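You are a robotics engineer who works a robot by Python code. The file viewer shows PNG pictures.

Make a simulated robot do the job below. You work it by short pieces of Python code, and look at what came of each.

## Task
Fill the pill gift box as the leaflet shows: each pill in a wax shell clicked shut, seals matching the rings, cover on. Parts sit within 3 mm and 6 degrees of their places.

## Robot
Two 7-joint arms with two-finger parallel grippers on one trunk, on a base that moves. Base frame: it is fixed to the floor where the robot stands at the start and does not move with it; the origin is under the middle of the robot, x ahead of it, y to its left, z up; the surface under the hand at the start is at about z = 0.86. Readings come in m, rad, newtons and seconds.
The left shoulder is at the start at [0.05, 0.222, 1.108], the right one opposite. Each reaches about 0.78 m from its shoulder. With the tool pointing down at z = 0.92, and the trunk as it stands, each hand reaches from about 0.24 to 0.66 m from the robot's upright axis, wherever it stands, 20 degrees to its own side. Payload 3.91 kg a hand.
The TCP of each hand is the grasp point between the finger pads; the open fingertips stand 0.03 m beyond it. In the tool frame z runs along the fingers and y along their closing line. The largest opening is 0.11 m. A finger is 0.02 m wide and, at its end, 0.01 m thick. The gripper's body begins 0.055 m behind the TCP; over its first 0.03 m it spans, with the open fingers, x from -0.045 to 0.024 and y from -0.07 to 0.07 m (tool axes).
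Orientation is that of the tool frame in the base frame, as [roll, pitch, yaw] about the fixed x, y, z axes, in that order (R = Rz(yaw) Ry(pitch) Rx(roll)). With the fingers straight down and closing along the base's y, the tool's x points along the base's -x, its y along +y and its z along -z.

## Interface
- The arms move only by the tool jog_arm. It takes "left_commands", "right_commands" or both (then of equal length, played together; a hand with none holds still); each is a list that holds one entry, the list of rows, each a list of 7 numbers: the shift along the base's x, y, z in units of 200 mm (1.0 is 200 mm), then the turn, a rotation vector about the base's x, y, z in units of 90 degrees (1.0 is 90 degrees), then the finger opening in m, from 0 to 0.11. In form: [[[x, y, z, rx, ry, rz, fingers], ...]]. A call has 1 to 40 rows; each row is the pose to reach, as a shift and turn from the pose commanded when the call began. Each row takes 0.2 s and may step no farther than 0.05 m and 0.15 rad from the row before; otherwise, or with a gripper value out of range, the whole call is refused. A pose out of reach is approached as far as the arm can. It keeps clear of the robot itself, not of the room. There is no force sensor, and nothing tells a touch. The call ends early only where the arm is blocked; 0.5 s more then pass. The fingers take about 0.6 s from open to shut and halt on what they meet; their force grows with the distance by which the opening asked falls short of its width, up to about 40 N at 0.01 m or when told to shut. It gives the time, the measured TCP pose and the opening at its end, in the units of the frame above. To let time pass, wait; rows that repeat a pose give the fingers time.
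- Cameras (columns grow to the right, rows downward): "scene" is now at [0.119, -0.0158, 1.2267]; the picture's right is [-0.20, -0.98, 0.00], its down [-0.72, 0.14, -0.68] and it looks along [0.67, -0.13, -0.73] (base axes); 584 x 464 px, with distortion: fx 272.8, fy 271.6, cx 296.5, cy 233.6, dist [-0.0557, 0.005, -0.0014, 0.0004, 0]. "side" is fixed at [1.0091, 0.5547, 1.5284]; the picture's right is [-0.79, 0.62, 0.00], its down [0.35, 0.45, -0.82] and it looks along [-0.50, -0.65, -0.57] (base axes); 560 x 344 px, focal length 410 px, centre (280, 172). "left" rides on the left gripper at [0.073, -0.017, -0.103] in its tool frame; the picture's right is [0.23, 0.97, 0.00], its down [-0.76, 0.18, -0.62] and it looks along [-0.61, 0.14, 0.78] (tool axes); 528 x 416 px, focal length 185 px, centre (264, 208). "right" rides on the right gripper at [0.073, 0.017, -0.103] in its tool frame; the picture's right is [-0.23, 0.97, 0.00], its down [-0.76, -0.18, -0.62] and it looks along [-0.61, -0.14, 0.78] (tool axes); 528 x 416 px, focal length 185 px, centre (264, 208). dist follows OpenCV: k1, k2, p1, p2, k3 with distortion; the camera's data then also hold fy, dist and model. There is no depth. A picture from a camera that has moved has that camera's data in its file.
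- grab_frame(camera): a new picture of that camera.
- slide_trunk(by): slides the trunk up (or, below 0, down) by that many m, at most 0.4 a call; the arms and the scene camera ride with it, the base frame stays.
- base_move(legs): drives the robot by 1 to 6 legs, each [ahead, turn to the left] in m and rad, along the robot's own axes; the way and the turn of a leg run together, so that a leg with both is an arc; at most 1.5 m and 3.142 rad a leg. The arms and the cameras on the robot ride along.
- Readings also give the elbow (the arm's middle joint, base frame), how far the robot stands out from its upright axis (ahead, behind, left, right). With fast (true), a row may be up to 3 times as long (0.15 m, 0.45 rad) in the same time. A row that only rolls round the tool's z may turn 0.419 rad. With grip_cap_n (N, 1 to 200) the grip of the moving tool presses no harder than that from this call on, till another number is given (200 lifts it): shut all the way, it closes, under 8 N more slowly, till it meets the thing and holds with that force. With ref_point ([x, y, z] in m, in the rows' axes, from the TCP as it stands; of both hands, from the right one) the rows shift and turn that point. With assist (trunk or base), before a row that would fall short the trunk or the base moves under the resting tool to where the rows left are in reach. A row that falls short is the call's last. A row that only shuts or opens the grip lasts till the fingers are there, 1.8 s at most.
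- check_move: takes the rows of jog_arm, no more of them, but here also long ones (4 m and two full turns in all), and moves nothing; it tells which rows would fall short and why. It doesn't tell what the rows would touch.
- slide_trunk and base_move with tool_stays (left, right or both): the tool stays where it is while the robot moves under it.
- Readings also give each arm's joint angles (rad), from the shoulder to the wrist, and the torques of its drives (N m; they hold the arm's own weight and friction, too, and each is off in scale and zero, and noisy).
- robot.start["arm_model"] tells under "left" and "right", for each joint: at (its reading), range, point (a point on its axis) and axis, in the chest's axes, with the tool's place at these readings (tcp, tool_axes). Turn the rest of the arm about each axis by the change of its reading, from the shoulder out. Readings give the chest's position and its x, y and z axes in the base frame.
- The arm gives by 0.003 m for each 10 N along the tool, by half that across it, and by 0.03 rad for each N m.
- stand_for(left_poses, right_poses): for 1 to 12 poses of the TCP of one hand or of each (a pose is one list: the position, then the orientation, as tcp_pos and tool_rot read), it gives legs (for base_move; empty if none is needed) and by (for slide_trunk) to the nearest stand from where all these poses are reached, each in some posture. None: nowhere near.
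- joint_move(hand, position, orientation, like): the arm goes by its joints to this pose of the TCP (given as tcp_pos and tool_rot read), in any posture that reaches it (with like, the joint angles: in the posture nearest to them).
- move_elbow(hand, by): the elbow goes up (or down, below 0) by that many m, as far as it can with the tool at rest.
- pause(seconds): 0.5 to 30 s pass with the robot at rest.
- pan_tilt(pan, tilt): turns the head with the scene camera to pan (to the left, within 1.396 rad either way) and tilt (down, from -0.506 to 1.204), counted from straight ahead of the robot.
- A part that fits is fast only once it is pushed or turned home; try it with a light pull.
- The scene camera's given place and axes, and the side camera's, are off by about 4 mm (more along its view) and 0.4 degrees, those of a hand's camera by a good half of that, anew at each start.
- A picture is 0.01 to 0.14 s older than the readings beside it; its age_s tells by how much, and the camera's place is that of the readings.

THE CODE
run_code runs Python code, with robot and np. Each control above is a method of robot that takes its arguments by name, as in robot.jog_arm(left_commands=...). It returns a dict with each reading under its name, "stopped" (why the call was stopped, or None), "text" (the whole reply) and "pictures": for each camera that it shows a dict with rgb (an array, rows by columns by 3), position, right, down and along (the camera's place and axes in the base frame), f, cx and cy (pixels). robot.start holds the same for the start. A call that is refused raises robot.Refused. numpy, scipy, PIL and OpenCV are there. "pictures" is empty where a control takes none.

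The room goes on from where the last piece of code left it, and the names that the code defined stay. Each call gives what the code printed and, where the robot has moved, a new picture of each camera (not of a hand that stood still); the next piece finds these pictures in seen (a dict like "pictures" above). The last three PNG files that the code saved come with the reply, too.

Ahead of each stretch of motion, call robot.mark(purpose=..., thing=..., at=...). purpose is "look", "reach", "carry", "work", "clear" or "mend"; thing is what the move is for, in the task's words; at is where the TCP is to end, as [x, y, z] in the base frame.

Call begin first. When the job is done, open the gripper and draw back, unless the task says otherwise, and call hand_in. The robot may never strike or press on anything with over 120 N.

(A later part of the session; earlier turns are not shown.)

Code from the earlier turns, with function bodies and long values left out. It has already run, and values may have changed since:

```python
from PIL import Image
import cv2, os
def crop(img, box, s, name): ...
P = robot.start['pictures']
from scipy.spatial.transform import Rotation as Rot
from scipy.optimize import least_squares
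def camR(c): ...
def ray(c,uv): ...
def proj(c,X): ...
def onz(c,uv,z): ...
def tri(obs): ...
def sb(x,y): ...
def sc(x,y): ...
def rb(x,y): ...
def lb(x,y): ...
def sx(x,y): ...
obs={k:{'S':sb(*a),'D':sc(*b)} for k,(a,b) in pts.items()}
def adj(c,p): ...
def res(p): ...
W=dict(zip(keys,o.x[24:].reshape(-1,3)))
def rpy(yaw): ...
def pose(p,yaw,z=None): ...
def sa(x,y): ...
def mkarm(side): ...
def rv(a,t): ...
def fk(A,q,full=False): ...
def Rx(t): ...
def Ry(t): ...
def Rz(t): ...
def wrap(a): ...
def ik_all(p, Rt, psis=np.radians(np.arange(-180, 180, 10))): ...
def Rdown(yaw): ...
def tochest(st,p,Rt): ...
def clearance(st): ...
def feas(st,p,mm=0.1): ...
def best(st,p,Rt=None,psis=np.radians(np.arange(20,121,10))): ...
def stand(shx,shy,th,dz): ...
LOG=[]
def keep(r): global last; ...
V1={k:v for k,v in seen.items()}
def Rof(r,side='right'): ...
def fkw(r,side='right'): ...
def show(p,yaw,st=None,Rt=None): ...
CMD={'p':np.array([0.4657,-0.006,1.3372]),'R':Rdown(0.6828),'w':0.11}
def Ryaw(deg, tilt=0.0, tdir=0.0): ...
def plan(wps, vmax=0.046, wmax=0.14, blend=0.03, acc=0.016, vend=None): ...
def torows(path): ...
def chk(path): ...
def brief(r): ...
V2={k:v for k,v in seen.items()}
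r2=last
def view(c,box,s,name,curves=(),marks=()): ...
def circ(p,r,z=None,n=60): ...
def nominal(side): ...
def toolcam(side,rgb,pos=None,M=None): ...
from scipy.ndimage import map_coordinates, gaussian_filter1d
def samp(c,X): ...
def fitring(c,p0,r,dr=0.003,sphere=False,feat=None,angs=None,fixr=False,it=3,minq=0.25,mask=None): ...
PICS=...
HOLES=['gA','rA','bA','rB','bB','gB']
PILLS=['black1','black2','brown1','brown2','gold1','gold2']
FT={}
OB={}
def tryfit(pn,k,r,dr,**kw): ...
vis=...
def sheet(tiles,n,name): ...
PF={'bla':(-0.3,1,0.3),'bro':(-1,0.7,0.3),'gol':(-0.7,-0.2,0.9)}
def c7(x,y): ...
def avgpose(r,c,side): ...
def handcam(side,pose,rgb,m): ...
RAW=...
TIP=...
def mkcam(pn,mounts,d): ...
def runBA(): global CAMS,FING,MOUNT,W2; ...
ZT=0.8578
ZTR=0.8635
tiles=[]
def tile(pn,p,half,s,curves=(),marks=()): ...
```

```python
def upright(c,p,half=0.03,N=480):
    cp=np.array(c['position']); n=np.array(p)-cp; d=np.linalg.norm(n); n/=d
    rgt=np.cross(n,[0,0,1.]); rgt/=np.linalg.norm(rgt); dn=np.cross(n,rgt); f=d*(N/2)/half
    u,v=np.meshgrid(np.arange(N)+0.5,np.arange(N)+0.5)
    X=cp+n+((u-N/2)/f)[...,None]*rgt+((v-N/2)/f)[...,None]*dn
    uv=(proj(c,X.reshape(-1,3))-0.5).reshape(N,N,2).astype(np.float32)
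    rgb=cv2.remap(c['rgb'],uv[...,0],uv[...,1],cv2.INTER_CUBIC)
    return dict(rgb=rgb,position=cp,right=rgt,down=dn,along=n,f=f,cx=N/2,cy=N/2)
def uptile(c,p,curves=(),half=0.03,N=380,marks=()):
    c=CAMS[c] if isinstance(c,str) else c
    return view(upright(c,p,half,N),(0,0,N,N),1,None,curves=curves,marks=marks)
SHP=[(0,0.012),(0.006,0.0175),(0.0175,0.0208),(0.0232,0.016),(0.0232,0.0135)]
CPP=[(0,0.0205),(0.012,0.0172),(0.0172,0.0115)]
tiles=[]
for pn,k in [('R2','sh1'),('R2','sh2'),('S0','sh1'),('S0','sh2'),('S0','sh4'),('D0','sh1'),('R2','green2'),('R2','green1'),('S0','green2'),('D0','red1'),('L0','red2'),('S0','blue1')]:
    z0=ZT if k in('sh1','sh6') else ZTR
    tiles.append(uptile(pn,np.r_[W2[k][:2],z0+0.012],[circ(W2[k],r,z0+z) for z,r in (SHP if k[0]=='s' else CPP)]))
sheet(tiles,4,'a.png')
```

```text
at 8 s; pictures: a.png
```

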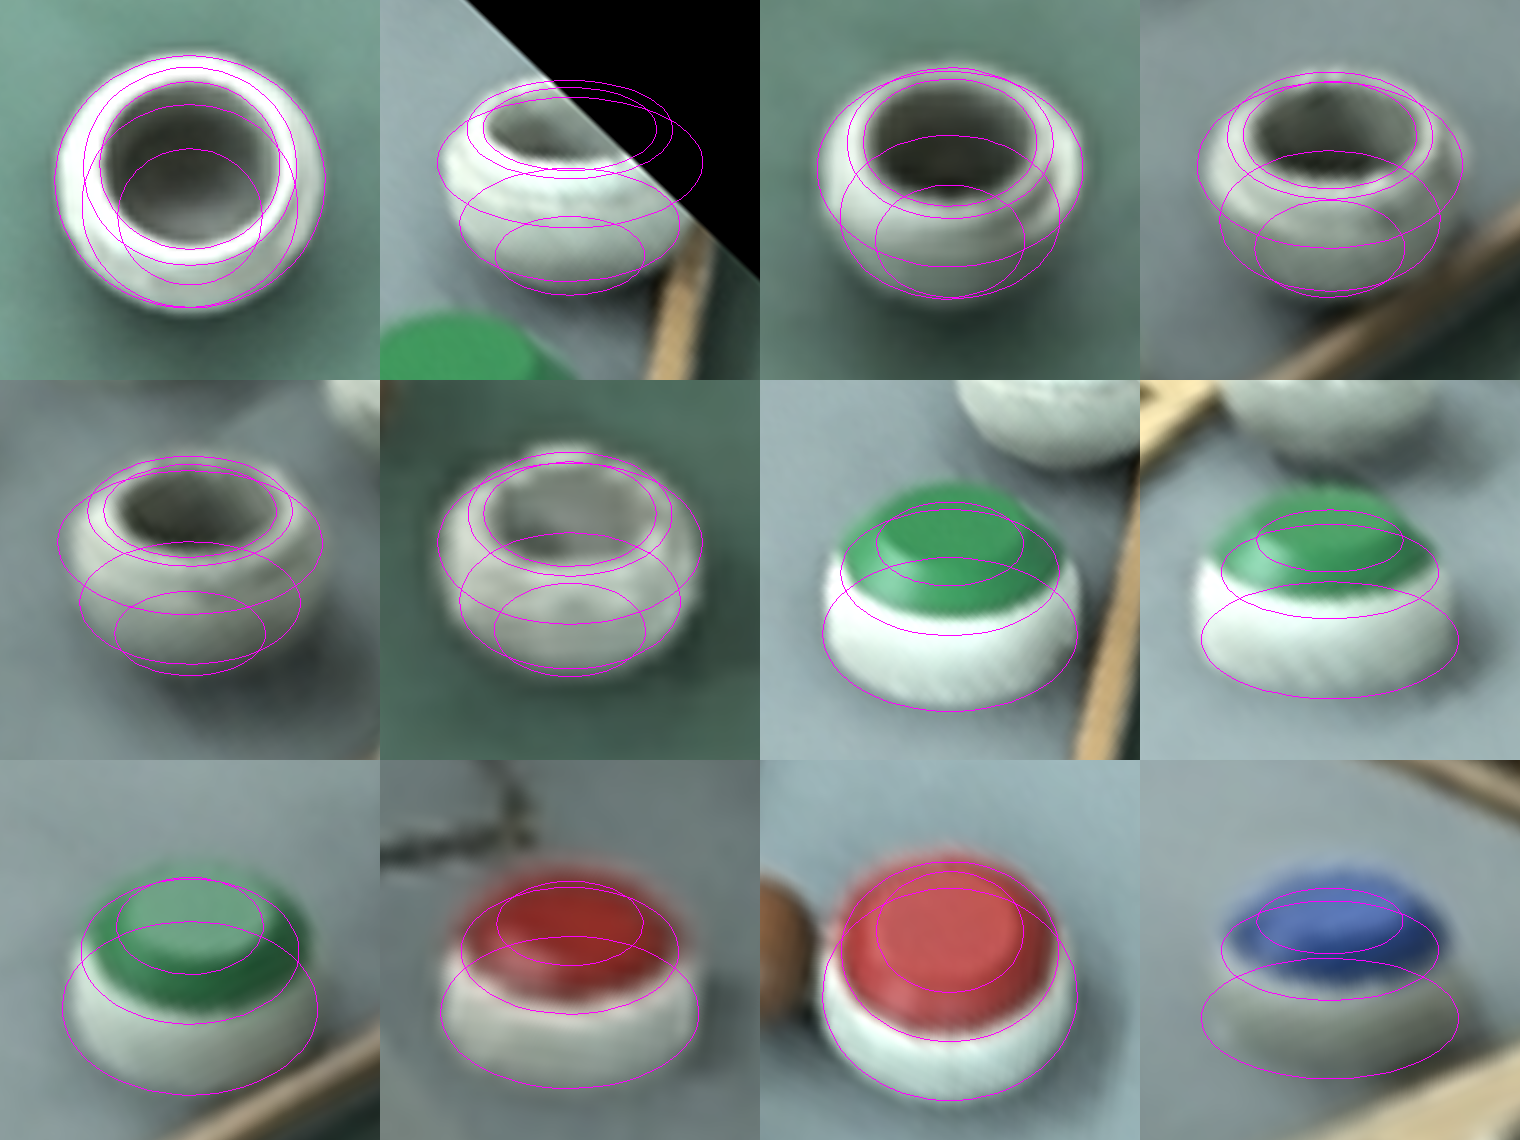

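```python
TIPZ=0.0282
def go(wps,cap=None,extra=(),quiet=False,**kw):
    path=plan(wps,**kw)+list(extra); a=dict(right_commands=[torows(path)])
    if cap: a['grip_cap_n']=cap
    r=keep(robot.jog_arm(**a))
    if r['stopped']: print('STOPPED:',r['text'])
    CMD.update(p=path[-1][0].copy(),R=path[-1][1],w=path[-1][2])
    if not quiet: brief(r)
    return r
def grip(w,cap=None):
    a=dict(right_commands=[[[0,0,0,0,0,0,float(w)]]])
    if cap: a['grip_cap_n']=cap
    r=keep(robot.jog_arm(**a)); CMD['w']=w; brief(r); return r
def hc(r=None,pic=None):
    r=r or last
    if pic is None: pic=robot.grab_frame(camera='right')['pictures']['right']
    pose=avgpose(r,pic,'right'); c=handcam('right',pose,pic['rgb'],MOUNT['right']); c['pose']=pose
    return c
def mark(purpose,thing,at): robot.mark(purpose=purpose,thing=thing,at=[round(float(v),4) for v in at])
f=fitring(CAMS['R2'],np.r_[W2['sh1'][:2],ZT+0.0238],0.0137,dr=0.003,feat=(1,1,1)); print(f['p'],f['r'],f['mad'])
g=fitring(CAMS['R2'],np.r_[W2['sh1'][:2],ZT+0.016],0.0213,dr=0.003,feat=(-1,-1,-1)); print(g['p'],g['r'],g['mad'])
p=np.r_[f['p'][:2],ZT+0.0138+TIPZ]
mark('reach','wax shell (lower half)',p)
r=go([(p+[0,0,0.025],Ryaw(-9.5),0.064),(p,Ryaw(-9.5),0.056)])
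print(r['pictures'].keys()); print(r['text'])
c=hc(); H1=c
tl=[tile(c,p-[0,0,0.025],60,6,curves=[circ(f['p'],f['r'])])]; sheet(tl,1,'a.png')
```

```text
[ 0.4391 -0.0738  0.8816] 0.013184184964125639 0.053785658162598844
[ 0.4399 -0.074   0.8738] 0.020699336009830562 0.2048829159461505
t 10.0 stop None cmd [ 0.4391 -0.0738  0.8998] read-cmd [ 0.2 -0.1  0. ] fk-cmd [ 0.7  0.2 -0.7] rot err [ 1. -1.  3.] w 0.0556 
   q [-0.129, 1.171, -0.216, 2.19, -2.096, 1.531, -1.648] tau [5.12, 7.09, 4.48, 1.82, -0.08, 0.06, 0.03] chest [0.0002, 0.0001, 1.2314]
dict_keys([])
clock: 10.0
left_tcp_pos: [0.3241, 0.319, 1.2999]
left_tool_rot: [-3.14, 0.002, -2.455]
left_width: 0.11
left_joint angles: [2.063, 0.204, -1.438, 1.154, -1.197, 1.962, -2.082]
left_joint torques: [11.77, 1.8, 5.02, -2.48, -0.19, 0.09, 0.21]
left_elbow: [0.0737, 0.3997, 1.3733]
right_tcp_pos: [0.4393, -0.0739, 0.8998]
right_tool_rot: [3.14, 0.001, 2.979]
right_width: 0.0556
right_joint angles: [-0.129, 1.171, -0.216, 2.19, -2.096, 1.531, -1.648]
right_joint torques: [5.12, 7.09, 4.48, 1.82, -0.08, 0.06, 0.03]
right_elbow: [0.3539, -0.3487, 1.1082]
right joints allow a turn about the tool's z of: [5.061, -1.396]
trunk travel left (down, up): [-0.475, 0.008]
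robot x, y, heading: [-0.0015, 0.001, 0.688]
stands out: [0.501, 0.293, 0.33, 0.568]
chest position: [0.0002, 0.0001, 1.2314]
chest axes: [[0.7751, 0.6318, 0.0], [-0.6318, 0.7751, 0.0], [0.0, 0.0, 1.0]]
head pan, tilt: [-0.949, 0.85]
at 10 s; pictures: scene, right, side, a.png
```

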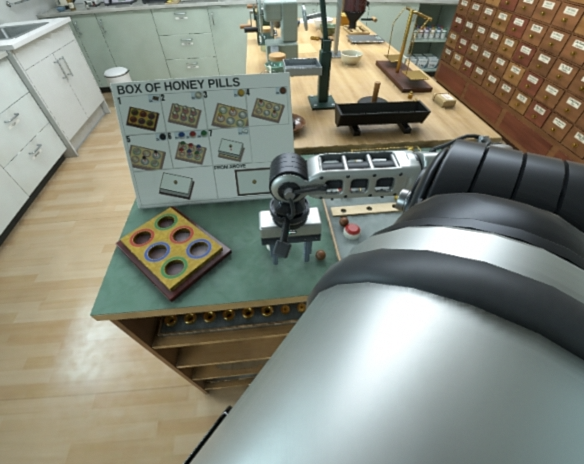

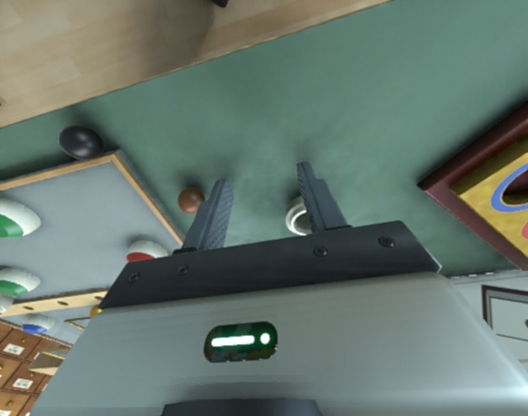

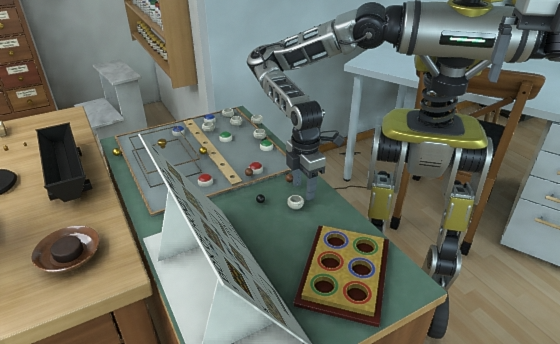

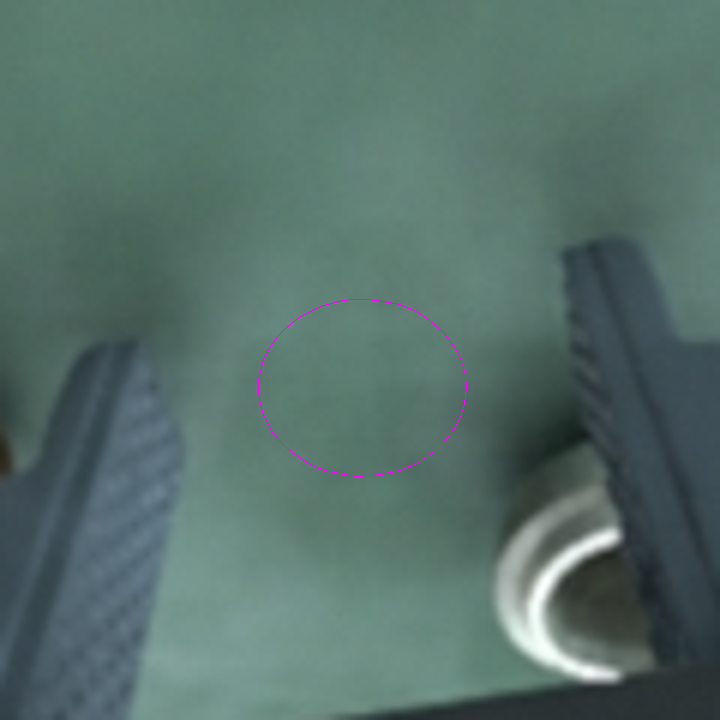

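```python
sv=dict(CMD); CMD.update(p=np.array([0.442,-0.074,0.965]),R=Ryaw(-9.5),w=0.11)
for row in torows(plan([(p+[0,0,0.025],Ryaw(-9.5),0.064),(p,Ryaw(-9.5),0.056)])): print(np.round(row,4))
CMD.update(sv)
Dn=dict(CAMS['D0']); Dn['rgb']=seen['side']['rgb']
def sidecam(pic=None):
    d=dict(CAMS['D0']); d['rgb']=(pic or robot.grab_frame(camera='side')['pictures']['side'])['rgb']; return d
print(onz(Dn,(295,199),ZT+0.0238))
a=view(Dn,(250,150,340,220),8,None,marks=[W2[k] for k in('sh1','black1','brown1','black2')]); b=view(CAMS['D0'],(250,150,340,220),8,None,marks=[W2[k] for k in('sh1','black1','brown1','black2')])
sheet([a,b],2,'a.png')
view(H1,(0,100,528,340),3,'b.png',marks=[W2[k] for k in('sh1','black1','brown1','black2','green2','red2','y1')])
```

```text
[-0.0046  0.0003 -0.0626  0.      0.      0.      0.0957]
[-0.013   0.0008 -0.1879  0.      0.      0.      0.067 ]
[-0.0147  0.0009 -0.2883  0.      0.      0.      0.0584]
[-0.0147  0.0009 -0.326   0.      0.      0.      0.056 ]
[ 0.4899 -0.0504  0.8816]
at 10 s; pictures: a.png, b.png
```

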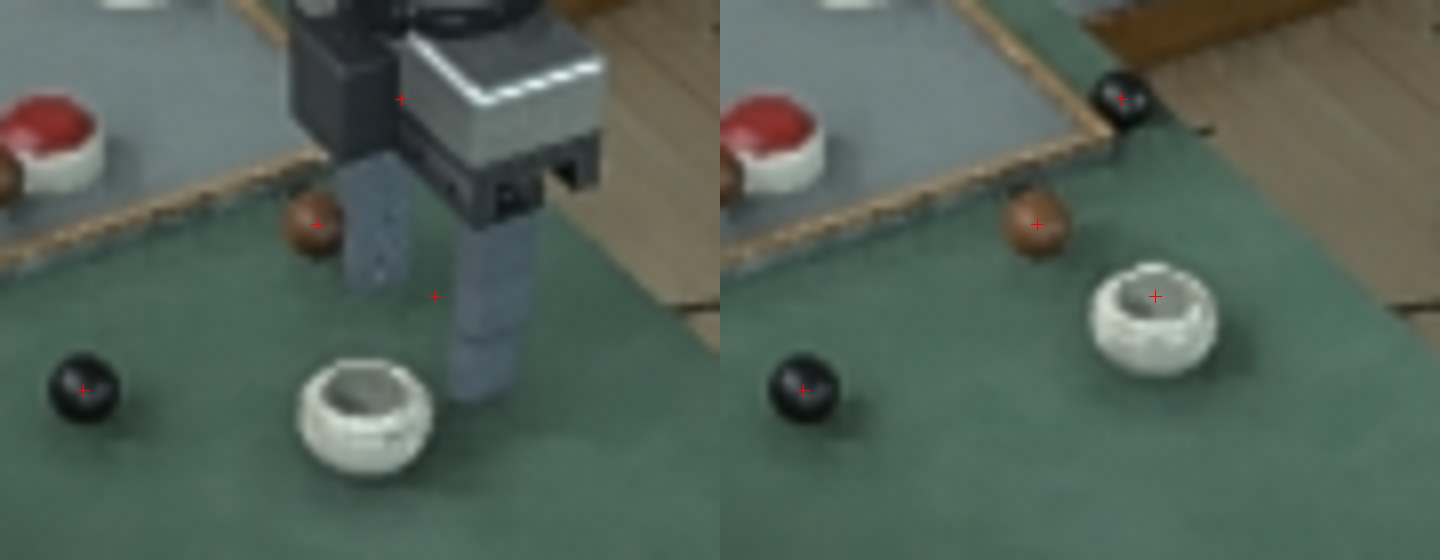

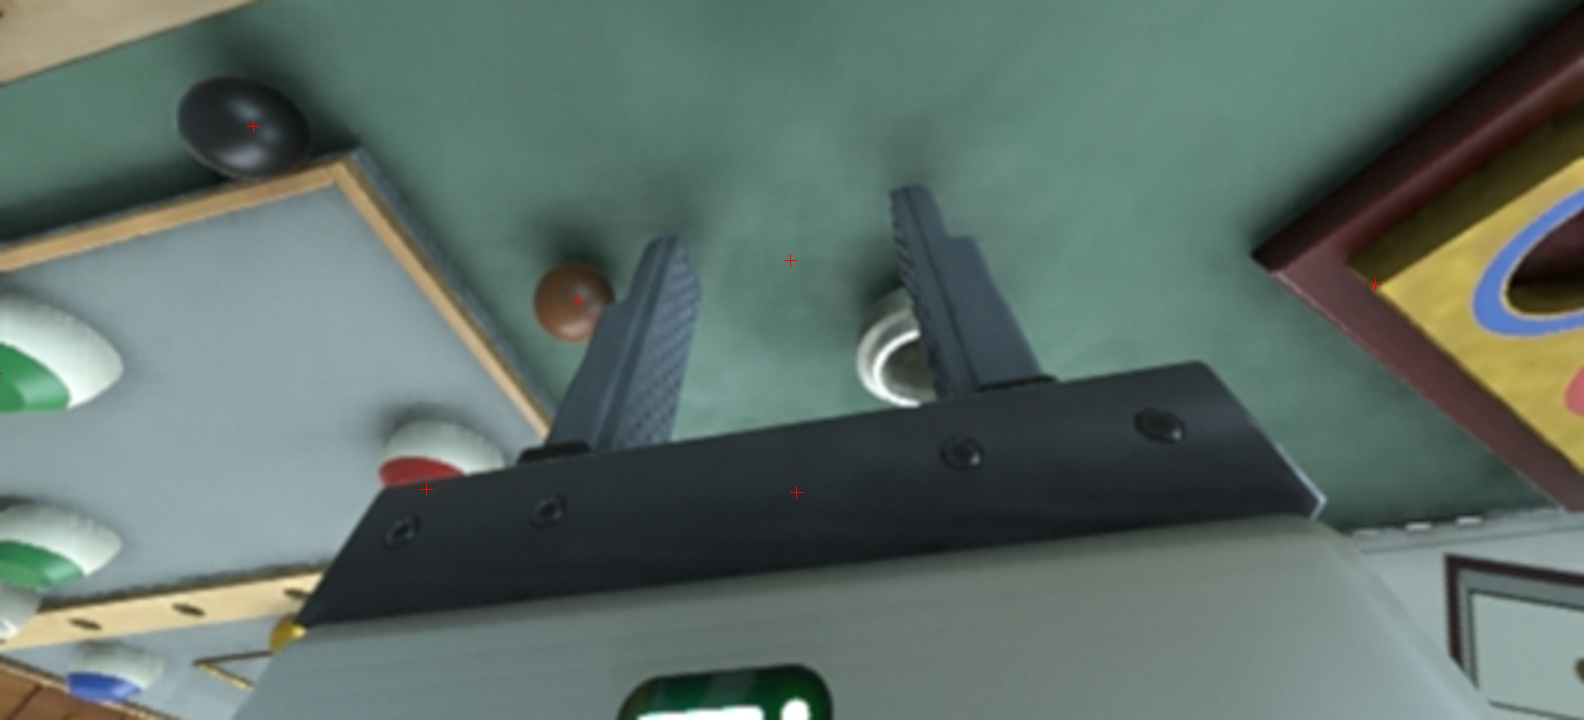

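```python
def fitshell(c,xy,z0,show=True,angs=None):
    f=fitring(c,np.r_[xy[:2],z0+0.0238],0.0134,dr=0.004,feat=(1,1,1),it=4,angs=angs)
    return f
f=fitshell(Dn,(0.4899,-0.0504),ZT); print(f['p'],f['r'],f['mad'])
f0=fitshell(CAMS['D0'],(0.4391,-0.0738),ZT); print(f0['p'],f0['r'],f0['mad'])
xy=f['p'][:2]-f0['p'][:2]+[0.4391,-0.0738]; print(xy)
p=np.r_[xy,ZT+0.0138+TIPZ]
mark('mend','wax shell (lower half)',p)
r=go([(CMD['p']+[0,0,0.026],Ryaw(-9.5),0.06),(p+[0,0,0.026],Ryaw(-9.5),0.06)],blend=0.01)
c=hc(); H2=c; f=fitshell(c,xy,ZT); print(f['p'],f['r'],f['mad'])
sheet([tile(c,f['p'],50,7,curves=[circ(f['p'],f['r'])]),uptile(c,f['p'],[circ(f['p'],r_,ZT+z) for z,r_ in SHP],N=700)],2,'a.png')
```

```text
[ 0.4891 -0.0493  0.8816] 0.012399792808589296 0.3165974026901278
[ 0.4408 -0.0725  0.8816] 0.012055732860910388 0.42487963504555737
[ 0.4875 -0.0506]
t 11.2 stop None cmd [ 0.4875 -0.0506  0.9258] read-cmd [1.2 1.4 0.7] fk-cmd [0.1 0.7 0.4] rot err [-1.  0.  3.] w 0.0597 
   q [0.155, 1.079, -0.297, 2.035, -2.056, 1.684, -1.747] tau [6.54, 7.06, 5.17, 1.84, -0.06, -0.03, 0.01] chest [0.0007, 0.0004, 1.234]
[ 0.49   -0.0501  0.8816] 0.013390552578351185 0.03776854024996855
at 11 s; pictures: scene, right, side, a.png
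```

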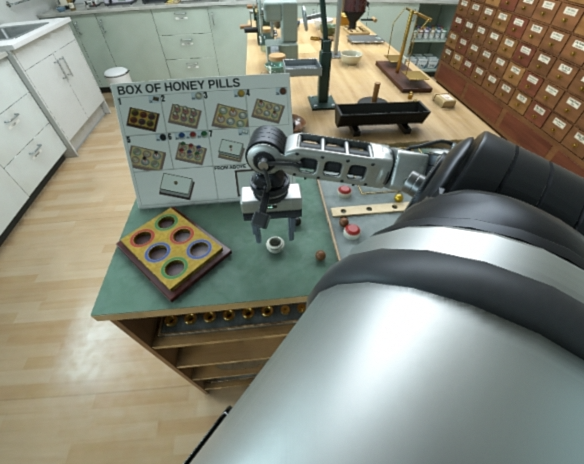

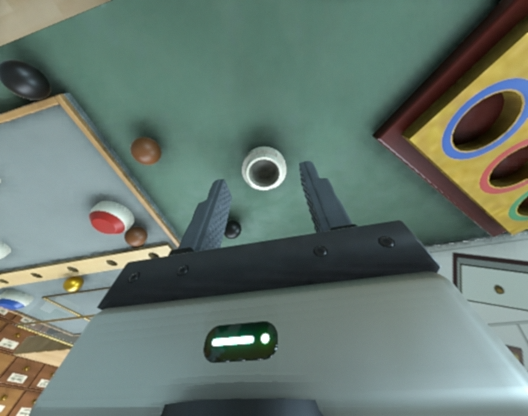

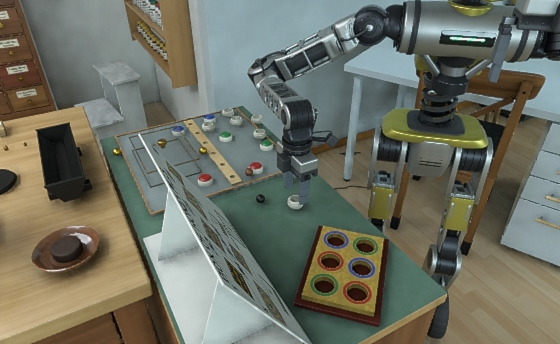

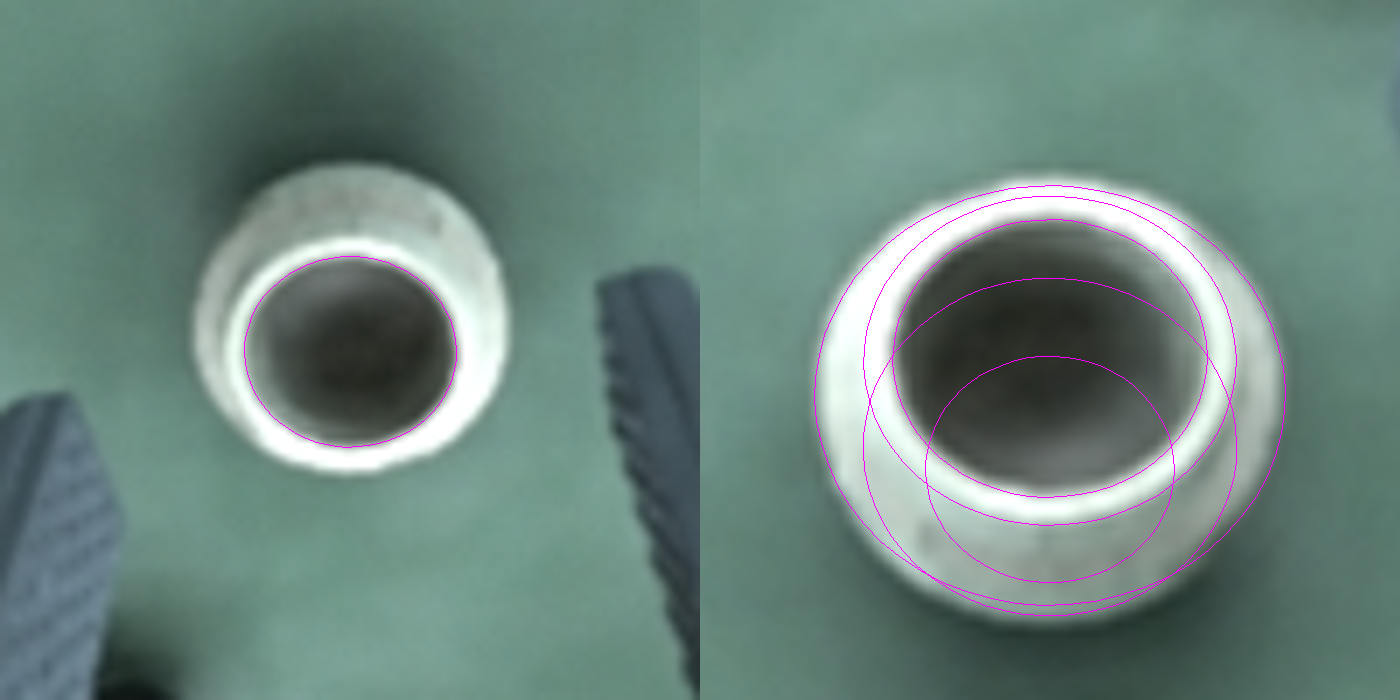

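```python
def rel(c,X):  # commanded point that corresponds to a point measured in camera c
    return np.array(X)-c['pose'][0]+CMD['p']
def intool(c,X): return c['pose'][1].T@(np.array(X)-c['pose'][0])
p=np.r_[rel(c,f['p'])[:2],ZT+0.0138+TIPZ]
mark('reach','wax shell (lower half)',p)
r=go([(p,Ryaw(-9.5),0.056)],acc=0.01)
c=hc(); H3=c; f=fitshell(c,p[:2],ZT); print(f['p'],f['r'],f['mad'],intool(c,f['p']))
tl=[tile(c,f['p'],50,7,curves=[circ(f['p'],f['r'])])]
if f['mad']<0.15 and np.abs(intool(c,f['p'])[:2]).max()<0.003:
    r=grip(0.0,cap=14)
    c=hc(); H4=c; f=fitshell(c,p[:2],ZT); print(f['p'],f['r'],f['mad'],intool(c,f['p']))
    tl.append(tile(c,f['p'],50,7,curves=[circ(f['p'],f['r'])]))
sheet(tl,2,'a.png')
```

```text
t 12.0 stop None cmd [ 0.4893 -0.0508  0.8998] read-cmd [0.2 0.6 1.2] fk-cmd [0.9 0.2 1.2] rot err [-1. -1.  3.] w 0.0567 
   q [0.133, 1.056, -0.333, 1.988, -2.107, 1.625, -1.772] tau [6.24, 7.22, 5.11, 2.23, -0.02, -0.05, 0.04] chest [0.0008, 0.0003, 1.234]
[ 0.4884 -0.0506  0.8816] 0.013447183868398388 0.0556474892141421 [0.0014 0.0002 0.0193]
t 13.6 stop None cmd [ 0.4893 -0.0508  0.8998] read-cmd [0.1 0.6 1.2] fk-cmd [0.9 0.6 1.2] rot err [-1. -1.  3.] w 0.0394 
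   q [0.133, 1.056, -0.333, 1.988, -2.107, 1.623, -1.772] tau [6.63, 7.35, 5.12, 2.09, 0.04, 0.02, 0.0] chest [0.0007, 0.0003, 1.234]
[ 0.4888 -0.0513  0.8816] 0.01356701447443267 0.0583355355984385 [ 0.0008 -0.0006  0.0193]
at 14 s; pictures: scene, right, side, a.png
```

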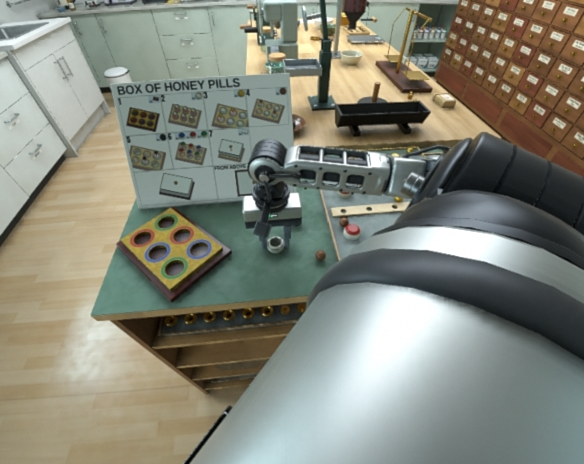

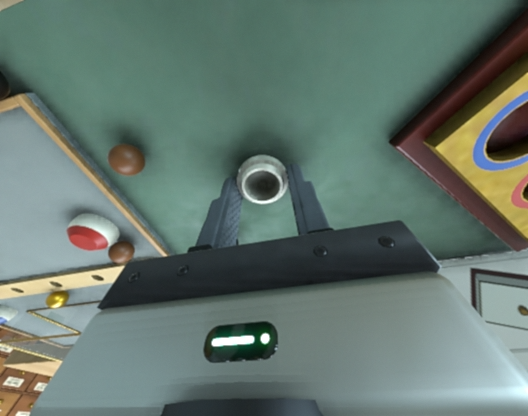

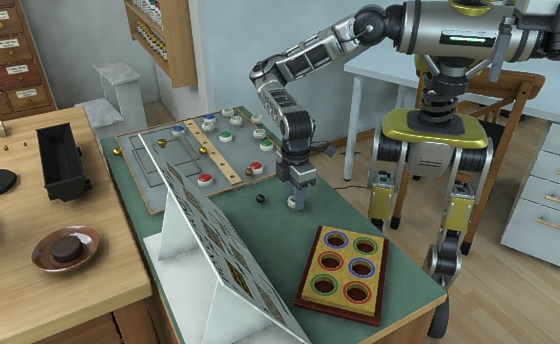

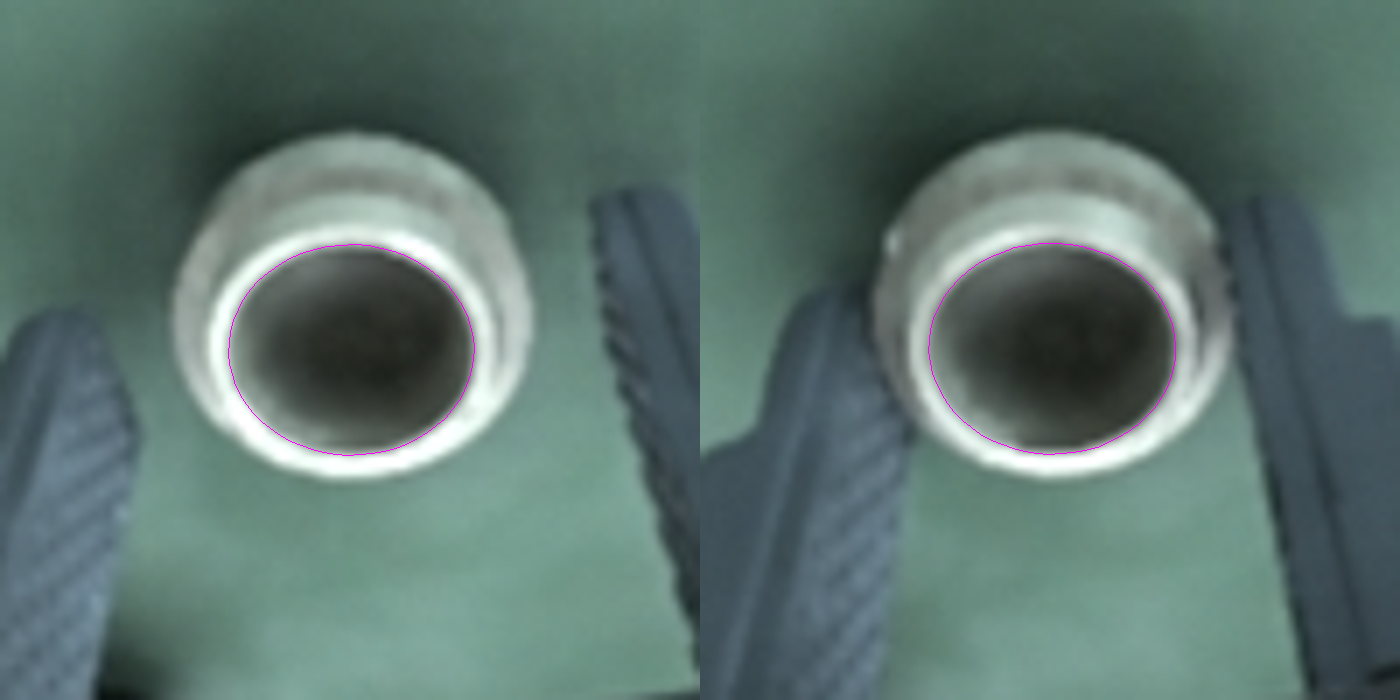

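```python
HELD=intool(c,f['p']); print('held',HELD)
Hs=np.array([W2[k] for k in HOLES]); BC=Hs.mean(0)
GRID={'gA':(1,-0.5),'rA':(0,-0.5),'bA':(-1,-0.5),'rB':(1,0.5),'bB':(0,0.5),'gB':(-1,0.5)}
o=least_squares(lambda a:np.concatenate([(Rz(a[0])@np.r_[GRID[k],0]*a[1]+BC-W2[k])[:2] for k in HOLES])*1000,[0.6,0.064]); print(np.degrees(o.x[0]),o.x[1],o.fun.round(2),BC)
BANG,PITCH=o.x; ZY=BC[2]
def hole(k): return BC+Rz(BANG)@np.r_[GRID[k],0]*PITCH
RFE={'g':(1,0,-0.5),'r':(0,1,0),'b':(0.5,0.5,-1)}; RR={'g':0.0274,'r':0.0273,'b':0.0278}
def isyellow(I): return (I[...,0]>1.35*I[...,2])&(I[...,1]>1.25*I[...,2])&(I[...,0]>60)&(np.abs(I[...,0]-I[...,1])<0.3*I[...,0])
def isring(I,k):
    r_,g_,b_=I[...,0],I[...,1],I[...,2]
    return {'g':(g_>1.15*r_)&(g_>1.15*b_),'r':(r_>1.3*g_),'b':(b_>1.2*r_)&(b_>1.1*g_)}[k]
def ringedges(c,k,p,dr=0.0028):
    t=np.radians(np.arange(0,360,4)); r=RR[k[0]]; rr=np.linspace(r-dr,r+dr,41); dirs=np.c_[np.cos(t),np.sin(t),0*t]
    X=p+dirs[:,None,:]*rr[None,:,None]; I=samp(c,X)
    g=np.maximum(gaussian_filter1d(I,2.5,axis=1,order=1,mode='nearest')@np.array(RFE[k[0]],float),0); ok=~np.isnan(g).any(1); g=np.nan_to_num(g)
    j=g.argmax(1); pk=g.max(1); wv=np.maximum(g-0.6*pk[:,None],0); re=(wv*rr).sum(1)/np.maximum(wv.sum(1),1e-9)
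    ok&=(j>2)&(j<38)&isyellow(samp(c,p+dirs*(re[:,None]+0.002)))&isring(samp(c,p+dirs*(re[:,None]-0.002)),k[0])
    return (p+dirs*re[:,None])[ok]
def boxfit(c,verbose=True):
    # returns the camera re-posed in the box's (fixed) frame
    d=np.zeros(6); p0,Rt=c['pose']
    mk=lambda d: handcam('right',(p0+d[:3],Rot.from_rotvec(d[3:]).as_matrix()@Rt),c['rgb'],MOUNT['right'])
    for it in range(3):
        cc=mk(d); E={k:ringedges(cc,k,hole(k),dr=0.0035 if it==0 else 0.0025) for k in HOLES}; E={k:v for k,v in E.items() if len(v)>=6}
        UV={k:proj(cc,v) for k,v in E.items()}
        def fn(x):
            cx=mk(x[:6]); M=camR(cx); r=[]
            for k,uv in UV.items():
                D_=np.c_[(uv[:,0]-264)/184.6,(uv[:,1]-208)/184.6,np.ones(len(uv))]@M; X=cx['position']+D_*((ZY-cx['position'][2])/D_[:,2])[:,None]
                r.append((np.linalg.norm(X[:,:2]-hole(k)[:2],axis=1)-RR[k[0]]-x[6+'grb'.index(k[0])])/0.0004)
            return np.concatenate(r+[x[:6]/np.array([0.003,0.003,0.002,0.0015,0.0015,0.01]),x[6:]/0.0002])
        o=least_squares(fn,np.r_[d,0,0,0],loss='soft_l1',x_scale=1e-3); d=o.x[:6]
    cc=mk(d); cc['pose']=(p0+d[:3],Rot.from_rotvec(d[3:]).as_matrix()@Rt); cc['E']=E
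    if verbose: print('boxfit d',np.round(o.x*1000,2),'n',{k:len(v) for k,v in E.items()},'mad',round(np.median(np.abs(o.fun))*0.4,3),'pose-cmd',np.round((cc['pose'][0]-CMD['p'])*1000,2))
    return cc
YB=-9.5
def carry_wps(tgt,yaw,zc,w=0.0,Rt=None):
    a=CMD['p'].copy(); a[2]=zc; b=np.array(tgt,float).copy(); b[2]=max(zc,b[2]); Rt=Ryaw(yaw) if Rt is None else Rt
    return [(a,CMD['R'],w),(b,Rt,w)]+([(tgt,Rt,w)] if b[2]-tgt[2]>1e-4 else [])
h=hole('gA'); tgt=np.r_[h[:2],ZY+0.0431+0.010]
wps=carry_wps(tgt,YB,0.945); print(chk(plan(wps)))
mark('carry','wax shell (lower half)',np.r_[h[:2],0.914])
r=go(wps)
c=boxfit(hc()); H5=c
view(c,(110,0,420,260),4.5,'a.png',curves=[circ(hole(k),RR[k[0]]) for k in HOLES]+[circ(hole(k),0.02) for k in HOLES])
def heldshell(c):
    X=c['pose'][0]+c['pose'][1]@HELD; f=fitring(c,X,0.0135,dr=0.003,feat=(1,1,1)); print('held now',np.round(intool(c,f['p'])*1000,2),round(f['r'],5),round(f['mad'],2)); return f
f=heldshell(c); print('to hole',(h-f['p'])*1000)
```

```text
held [ 0.0008 -0.0006  0.0193]
35.435955861787775 0.06402737614564377 [ 0.09  0.08 -0.02  0.03 -0.02  0.06  0.03 -0.09 -0.04 -0.05 -0.03 -0.03] [0.5443 0.1787 0.8834]
every row is in reach
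t 16.1 stop None cmd [0.6151 0.1897 0.9365] read-cmd [0.9 1.1 0.4] fk-cmd [1.3 1.8 1.3] rot err [1. 1. 4.] w 0.0393 
   q [1.141, 0.328, -0.871, 0.766, -2.243, 1.621, -2.023] tau [16.1, 0.81, 3.39, 2.89, -0.04, -0.07, 0.1] chest [0.0007, 0.0003, 1.2335]
boxfit d [ 0.41  0.05 -0.63 -0.3  -0.27 -1.05 -0.18 -0.08 -0.36] n {'gA': 49, 'rA': 90, 'bA': 90, 'rB': 90, 'bB': 60, 'gB': 18} mad 0.04 pose-cmd [ 1.15  1.28 -0.06]
held now [ 0.82 -0.63 19.33] 0.0136 0.04
to hole [ -0.2558  -0.7834 -33.7165]
at 16 s; pictures: scene, right, side, a.png
```

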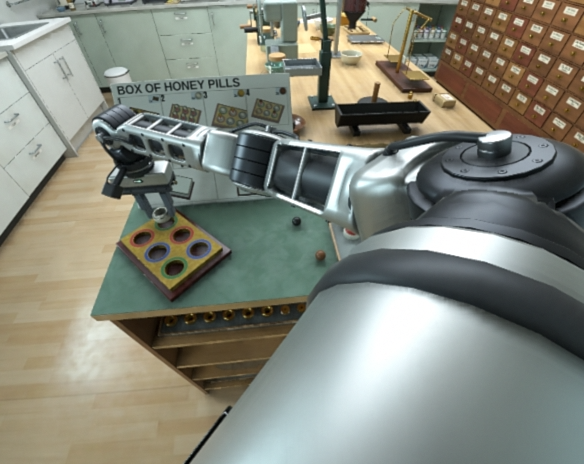

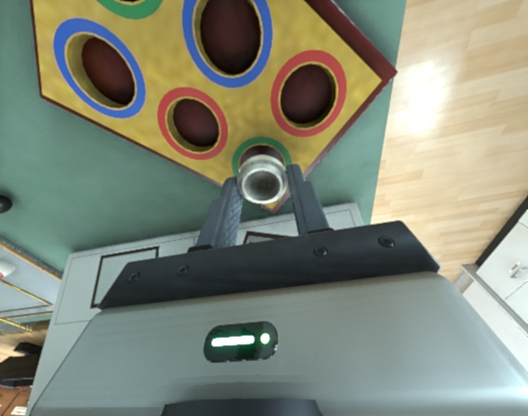

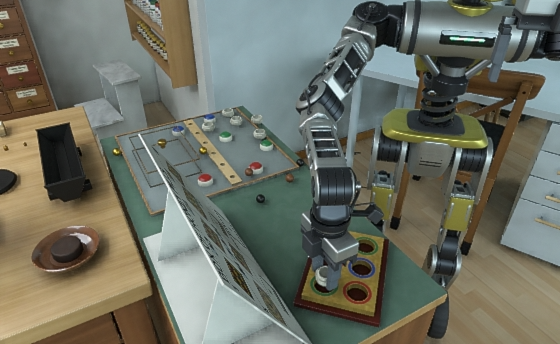

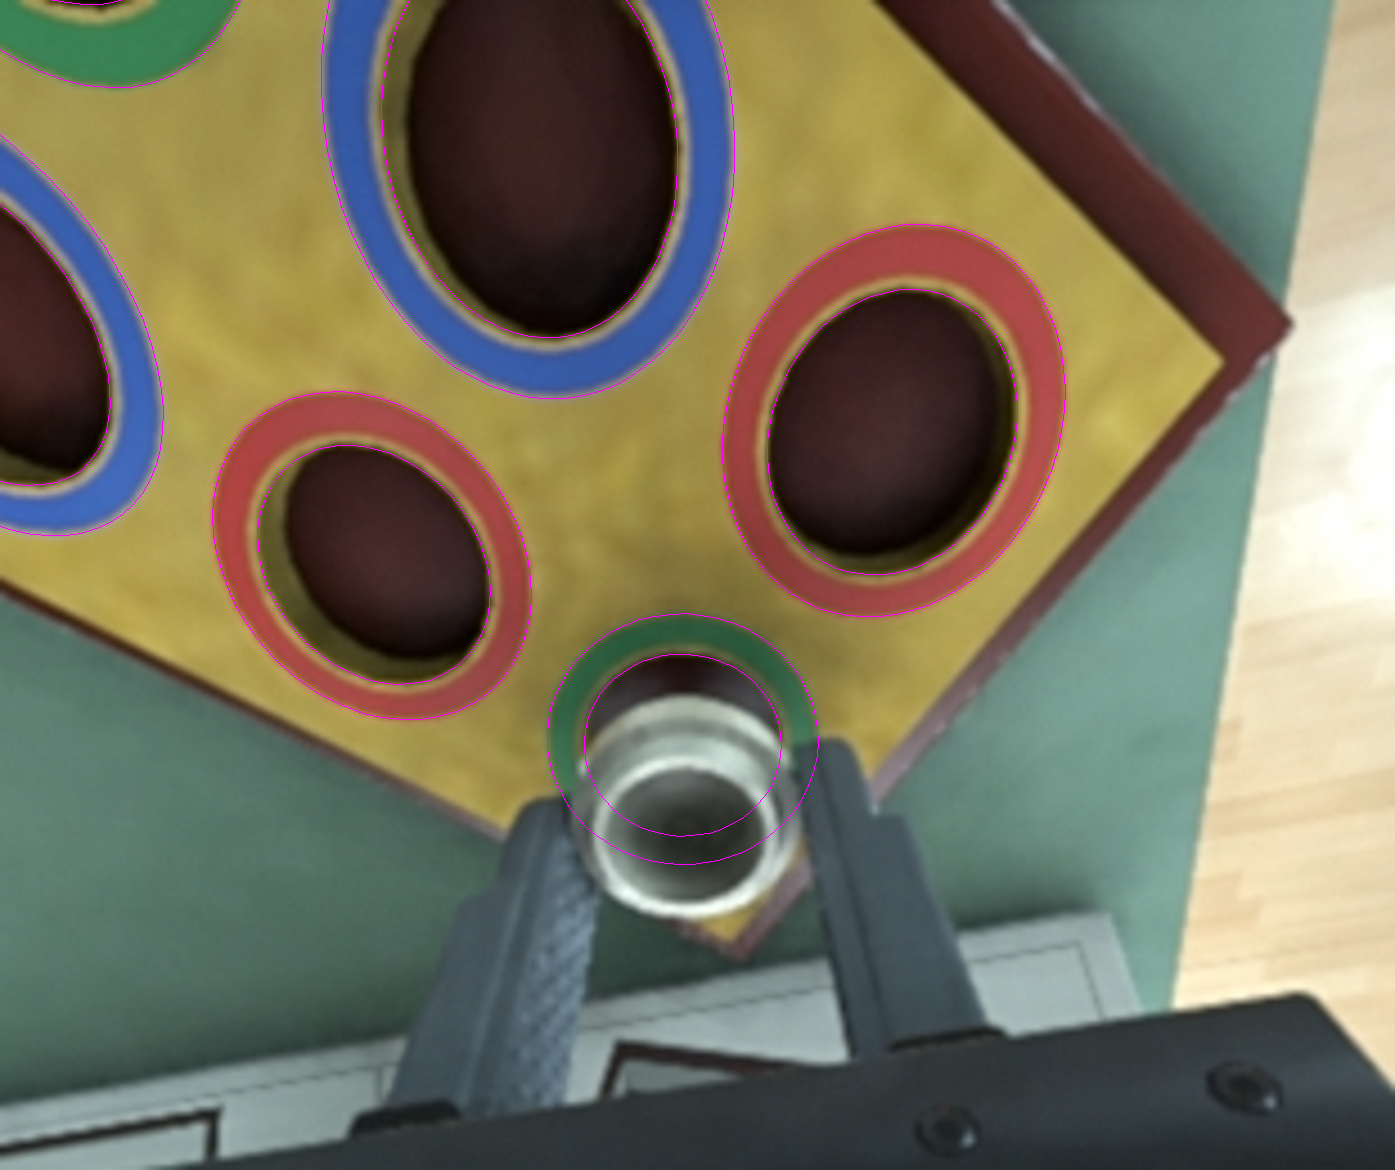

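```python
c=H5
for k in ['rA','bA']:
    h=hole(k); az=np.degrees(np.arctan2(*(h-c['position'])[[1,0]])); 
    t=np.radians(az+np.arange(-30,31,5)); zs=np.linspace(0.864,0.878,57)
    X=np.stack([np.stack([h[0]+0.02*np.cos(t),h[1]+0.02*np.sin(t),0*t+z],1) for z in zs]); I=samp(c,X).mean(1)
    g=np.gradient(I[:,1]-I[:,2]); print(k,'floor',zs[g.argmax()], np.round(I[::4],0).tolist())
    f=fitring(c,h,0.02,dr=0.001,feat=(1,1,0.3)); print('hole r',f['r'],(f['p']-h)*1000)
sheet([uptile(c,hole(k),[circ(hole(k),0.02,z) for z in (0.8834,0.870)],N=600) for k in ('rA','bA')],2,'a.png')
```

```text
rA floor 0.87 [[36.0, 18.0, 13.0], [34.0, 16.0, 11.0], [31.0, 15.0, 9.0], [28.0, 13.0, 6.0], [26.0, 13.0, 4.0], [28.0, 15.0, 4.0], [35.0, 25.0, 9.0], [47.0, 39.0, 17.0], [59.0, 53.0, 27.0], [69.0, 63.0, 34.0], [73.0, 68.0, 36.0], [74.0, 69.0, 35.0], [74.0, 69.0, 34.0], [74.0, 69.0, 33.0], [75.0, 70.0, 33.0]]
hole r 0.01999712029804769 [-0.1074  0.0472  0.    ]
bA floor 0.87125 [[49.0, 24.0, 15.0], [47.0, 23.0, 14.0], [45.0, 21.0, 13.0], [42.0, 20.0, 12.0], [40.0, 18.0, 10.0], [37.0, 17.0, 7.0], [36.0, 19.0, 5.0], [49.0, 36.0, 16.0], [69.0, 61.0, 33.0], [80.0, 73.0, 40.0], [82.0, 76.0, 40.0], [84.0, 78.0, 40.0], [87.0, 81.0, 42.0], [91.0, 85.0, 43.0], [96.0, 90.0, 46.0]]
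hole r 0.020101485243813673 [-0.0613  0.0898  0.    ]
at 16 s; pictures: a.png
```

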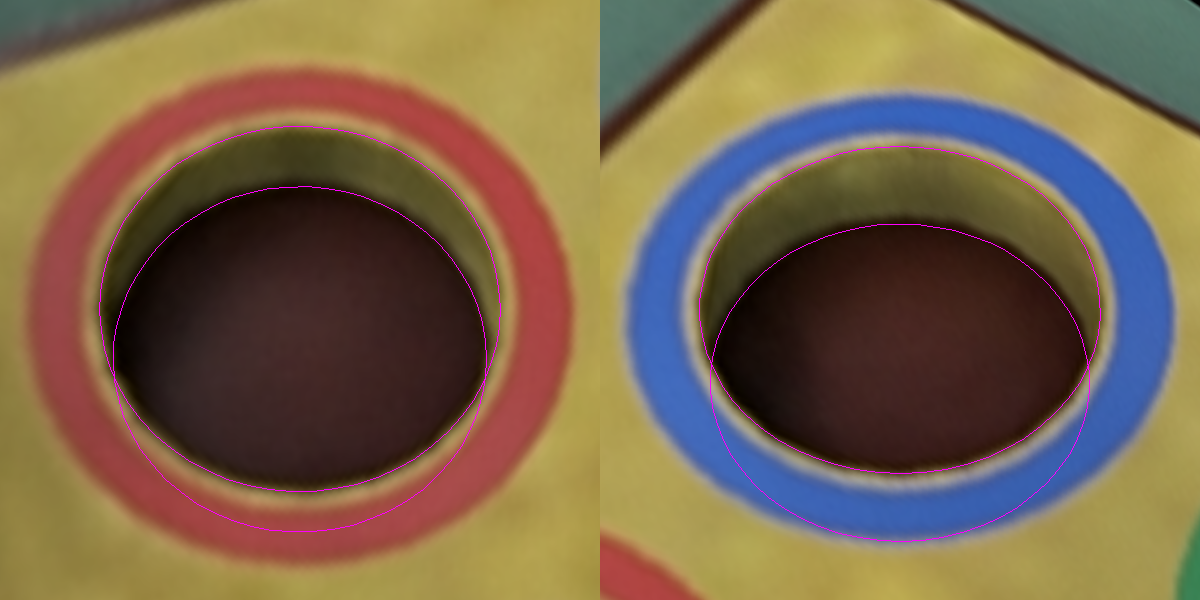

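```python
ZF=0.8705
c=H5; f=heldshell(c); h=hole('gA')
p=CMD['p']+np.r_[h[:2],ZF+0.0238]-f['p']
mark('carry','wax shell (lower half)',p)
r=go([(np.r_[p[:2],p[2]+0.012],CMD['R'],0),(p,CMD['R'],0)],acc=0.008,vend=0.003,blend=0.004)
c=boxfit(hc()); H6=c; f=heldshell(c); print('rim - seat',(f['p']-np.r_[h[:2],ZF+0.0238])*1000)
sheet([tile(c,f['p'],50,7,curves=[circ(f['p'],f['r'])]),uptile(sidecam(),f['p'],half=0.05,N=700)],2,'a.png')
```

```text
held now [ 0.82 -0.63 19.33] 0.0136 0.04
t 17.1 stop None cmd [0.6148 0.1889 0.9137] read-cmd [-0.2  0.2  1.8] fk-cmd [0.3 0.4 1.4] rot err [ 0. -2.  3.] w 0.0393 
   q [1.117, 0.318, -0.883, 0.728, -2.246, 1.569, -2.037] tau [14.33, -0.35, 2.36, 1.6, 0.02, -0.1, -0.02] chest [-0.0007, 0.0001, 1.2322]
boxfit d [ 0.11  0.8  -1.04  0.84  0.66 -0.92 -0.13 -0.08 -0.35] n {'gA': 60, 'rA': 90, 'bA': 90, 'rB': 90, 'bB': 56, 'gB': 12} mad 0.048 pose-cmd [0.2  1.03 0.95]
held now [ 0.83 -0.63 19.33] 0.01358 0.04
rim - seat [-0.9535 -0.2285  1.0037]
at 17 s; pictures: scene, right, side, a.png
```

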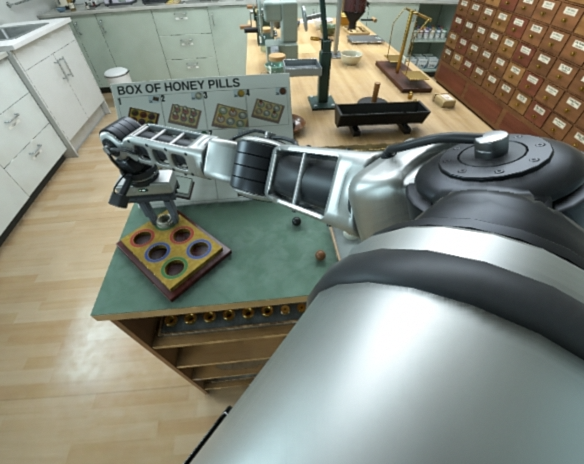

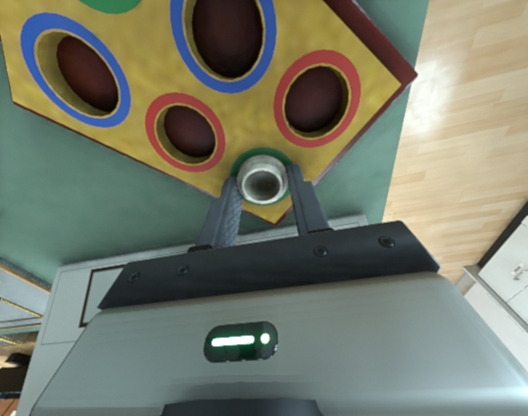

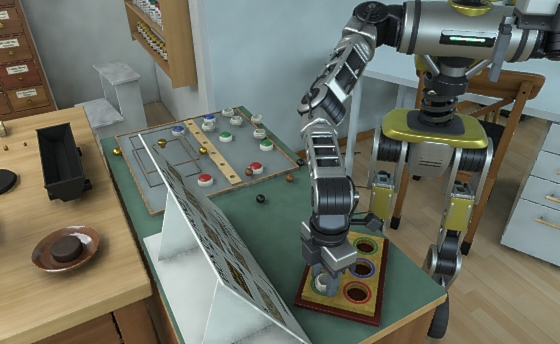

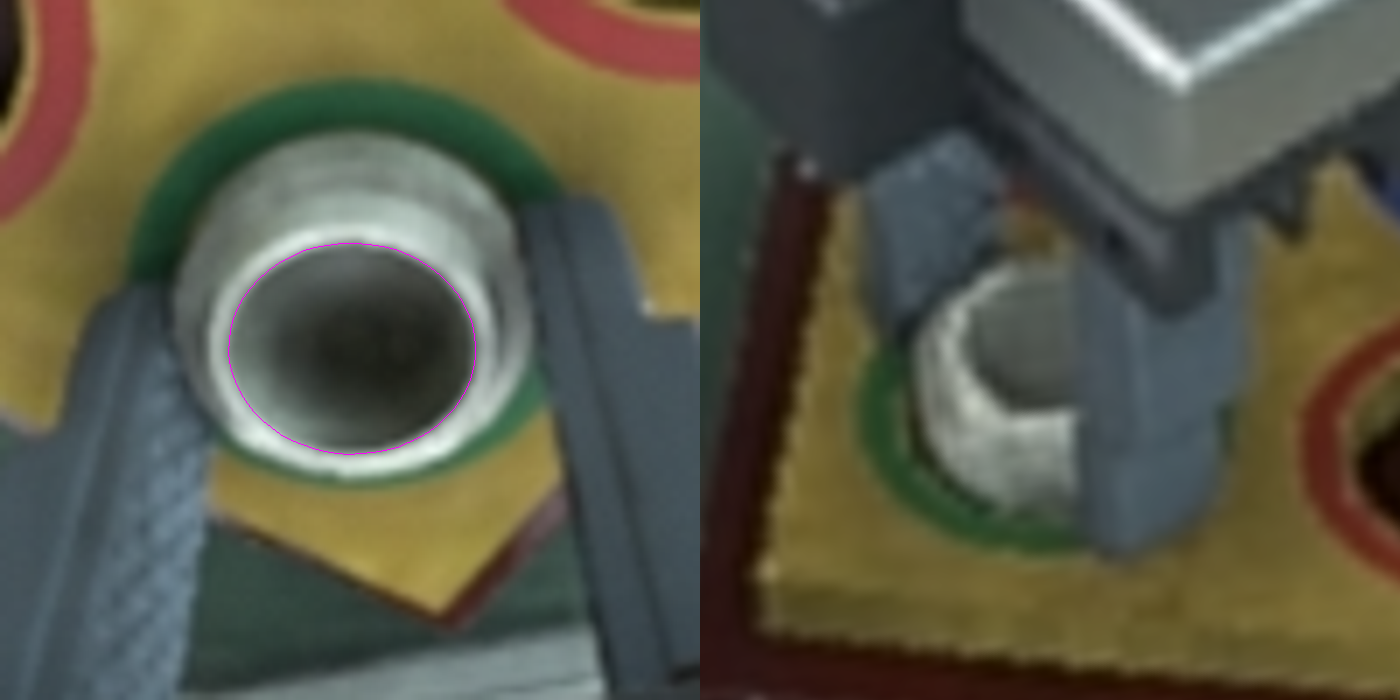

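```python
p=CMD['p']+[0.0008,0.0002,-0.003]
mark('work','wax shell (lower half)',p)
r=go([(p,CMD['R'],0)],acc=0.008,vend=0.003)
c=boxfit(hc()); H7=c; f=heldshell(c); print('rim - seat',(f['p']-np.r_[h[:2],ZF+0.0238])*1000)
sheet([tile(c,f['p'],50,7,curves=[circ(f['p'],f['r'])]),uptile(sidecam(),f['p'],half=0.05,N=700)],2,'a.png')
```

```text
t 17.7 stop None cmd [0.6156 0.1891 0.9107] read-cmd [-1.  -0.   4.8] fk-cmd [-0.6  0.2  4.7] rot err [ 1. -0.  3.] w 0.0393 
   q [1.119, 0.316, -0.883, 0.723, -2.244, 1.569, -2.039] tau [11.73, -0.58, 1.67, 0.88, 0.06, -0.53, -0.01] chest [-0.0009, -0.0002, 1.2321]
boxfit d [ 0.22  0.79 -1.16  0.24  0.27 -0.81 -0.14 -0.08 -0.35] n {'gA': 59, 'rA': 90, 'bA': 90, 'rB': 90, 'bB': 56, 'gB': 12} mad 0.041 pose-cmd [-0.55  0.84  3.9 ]
held now [ 0.83 -0.64 19.33] 0.01359 0.05
rim - seat [-0.9312 -0.2352  0.961 ]
at 18 s; pictures: scene, side, a.png
```

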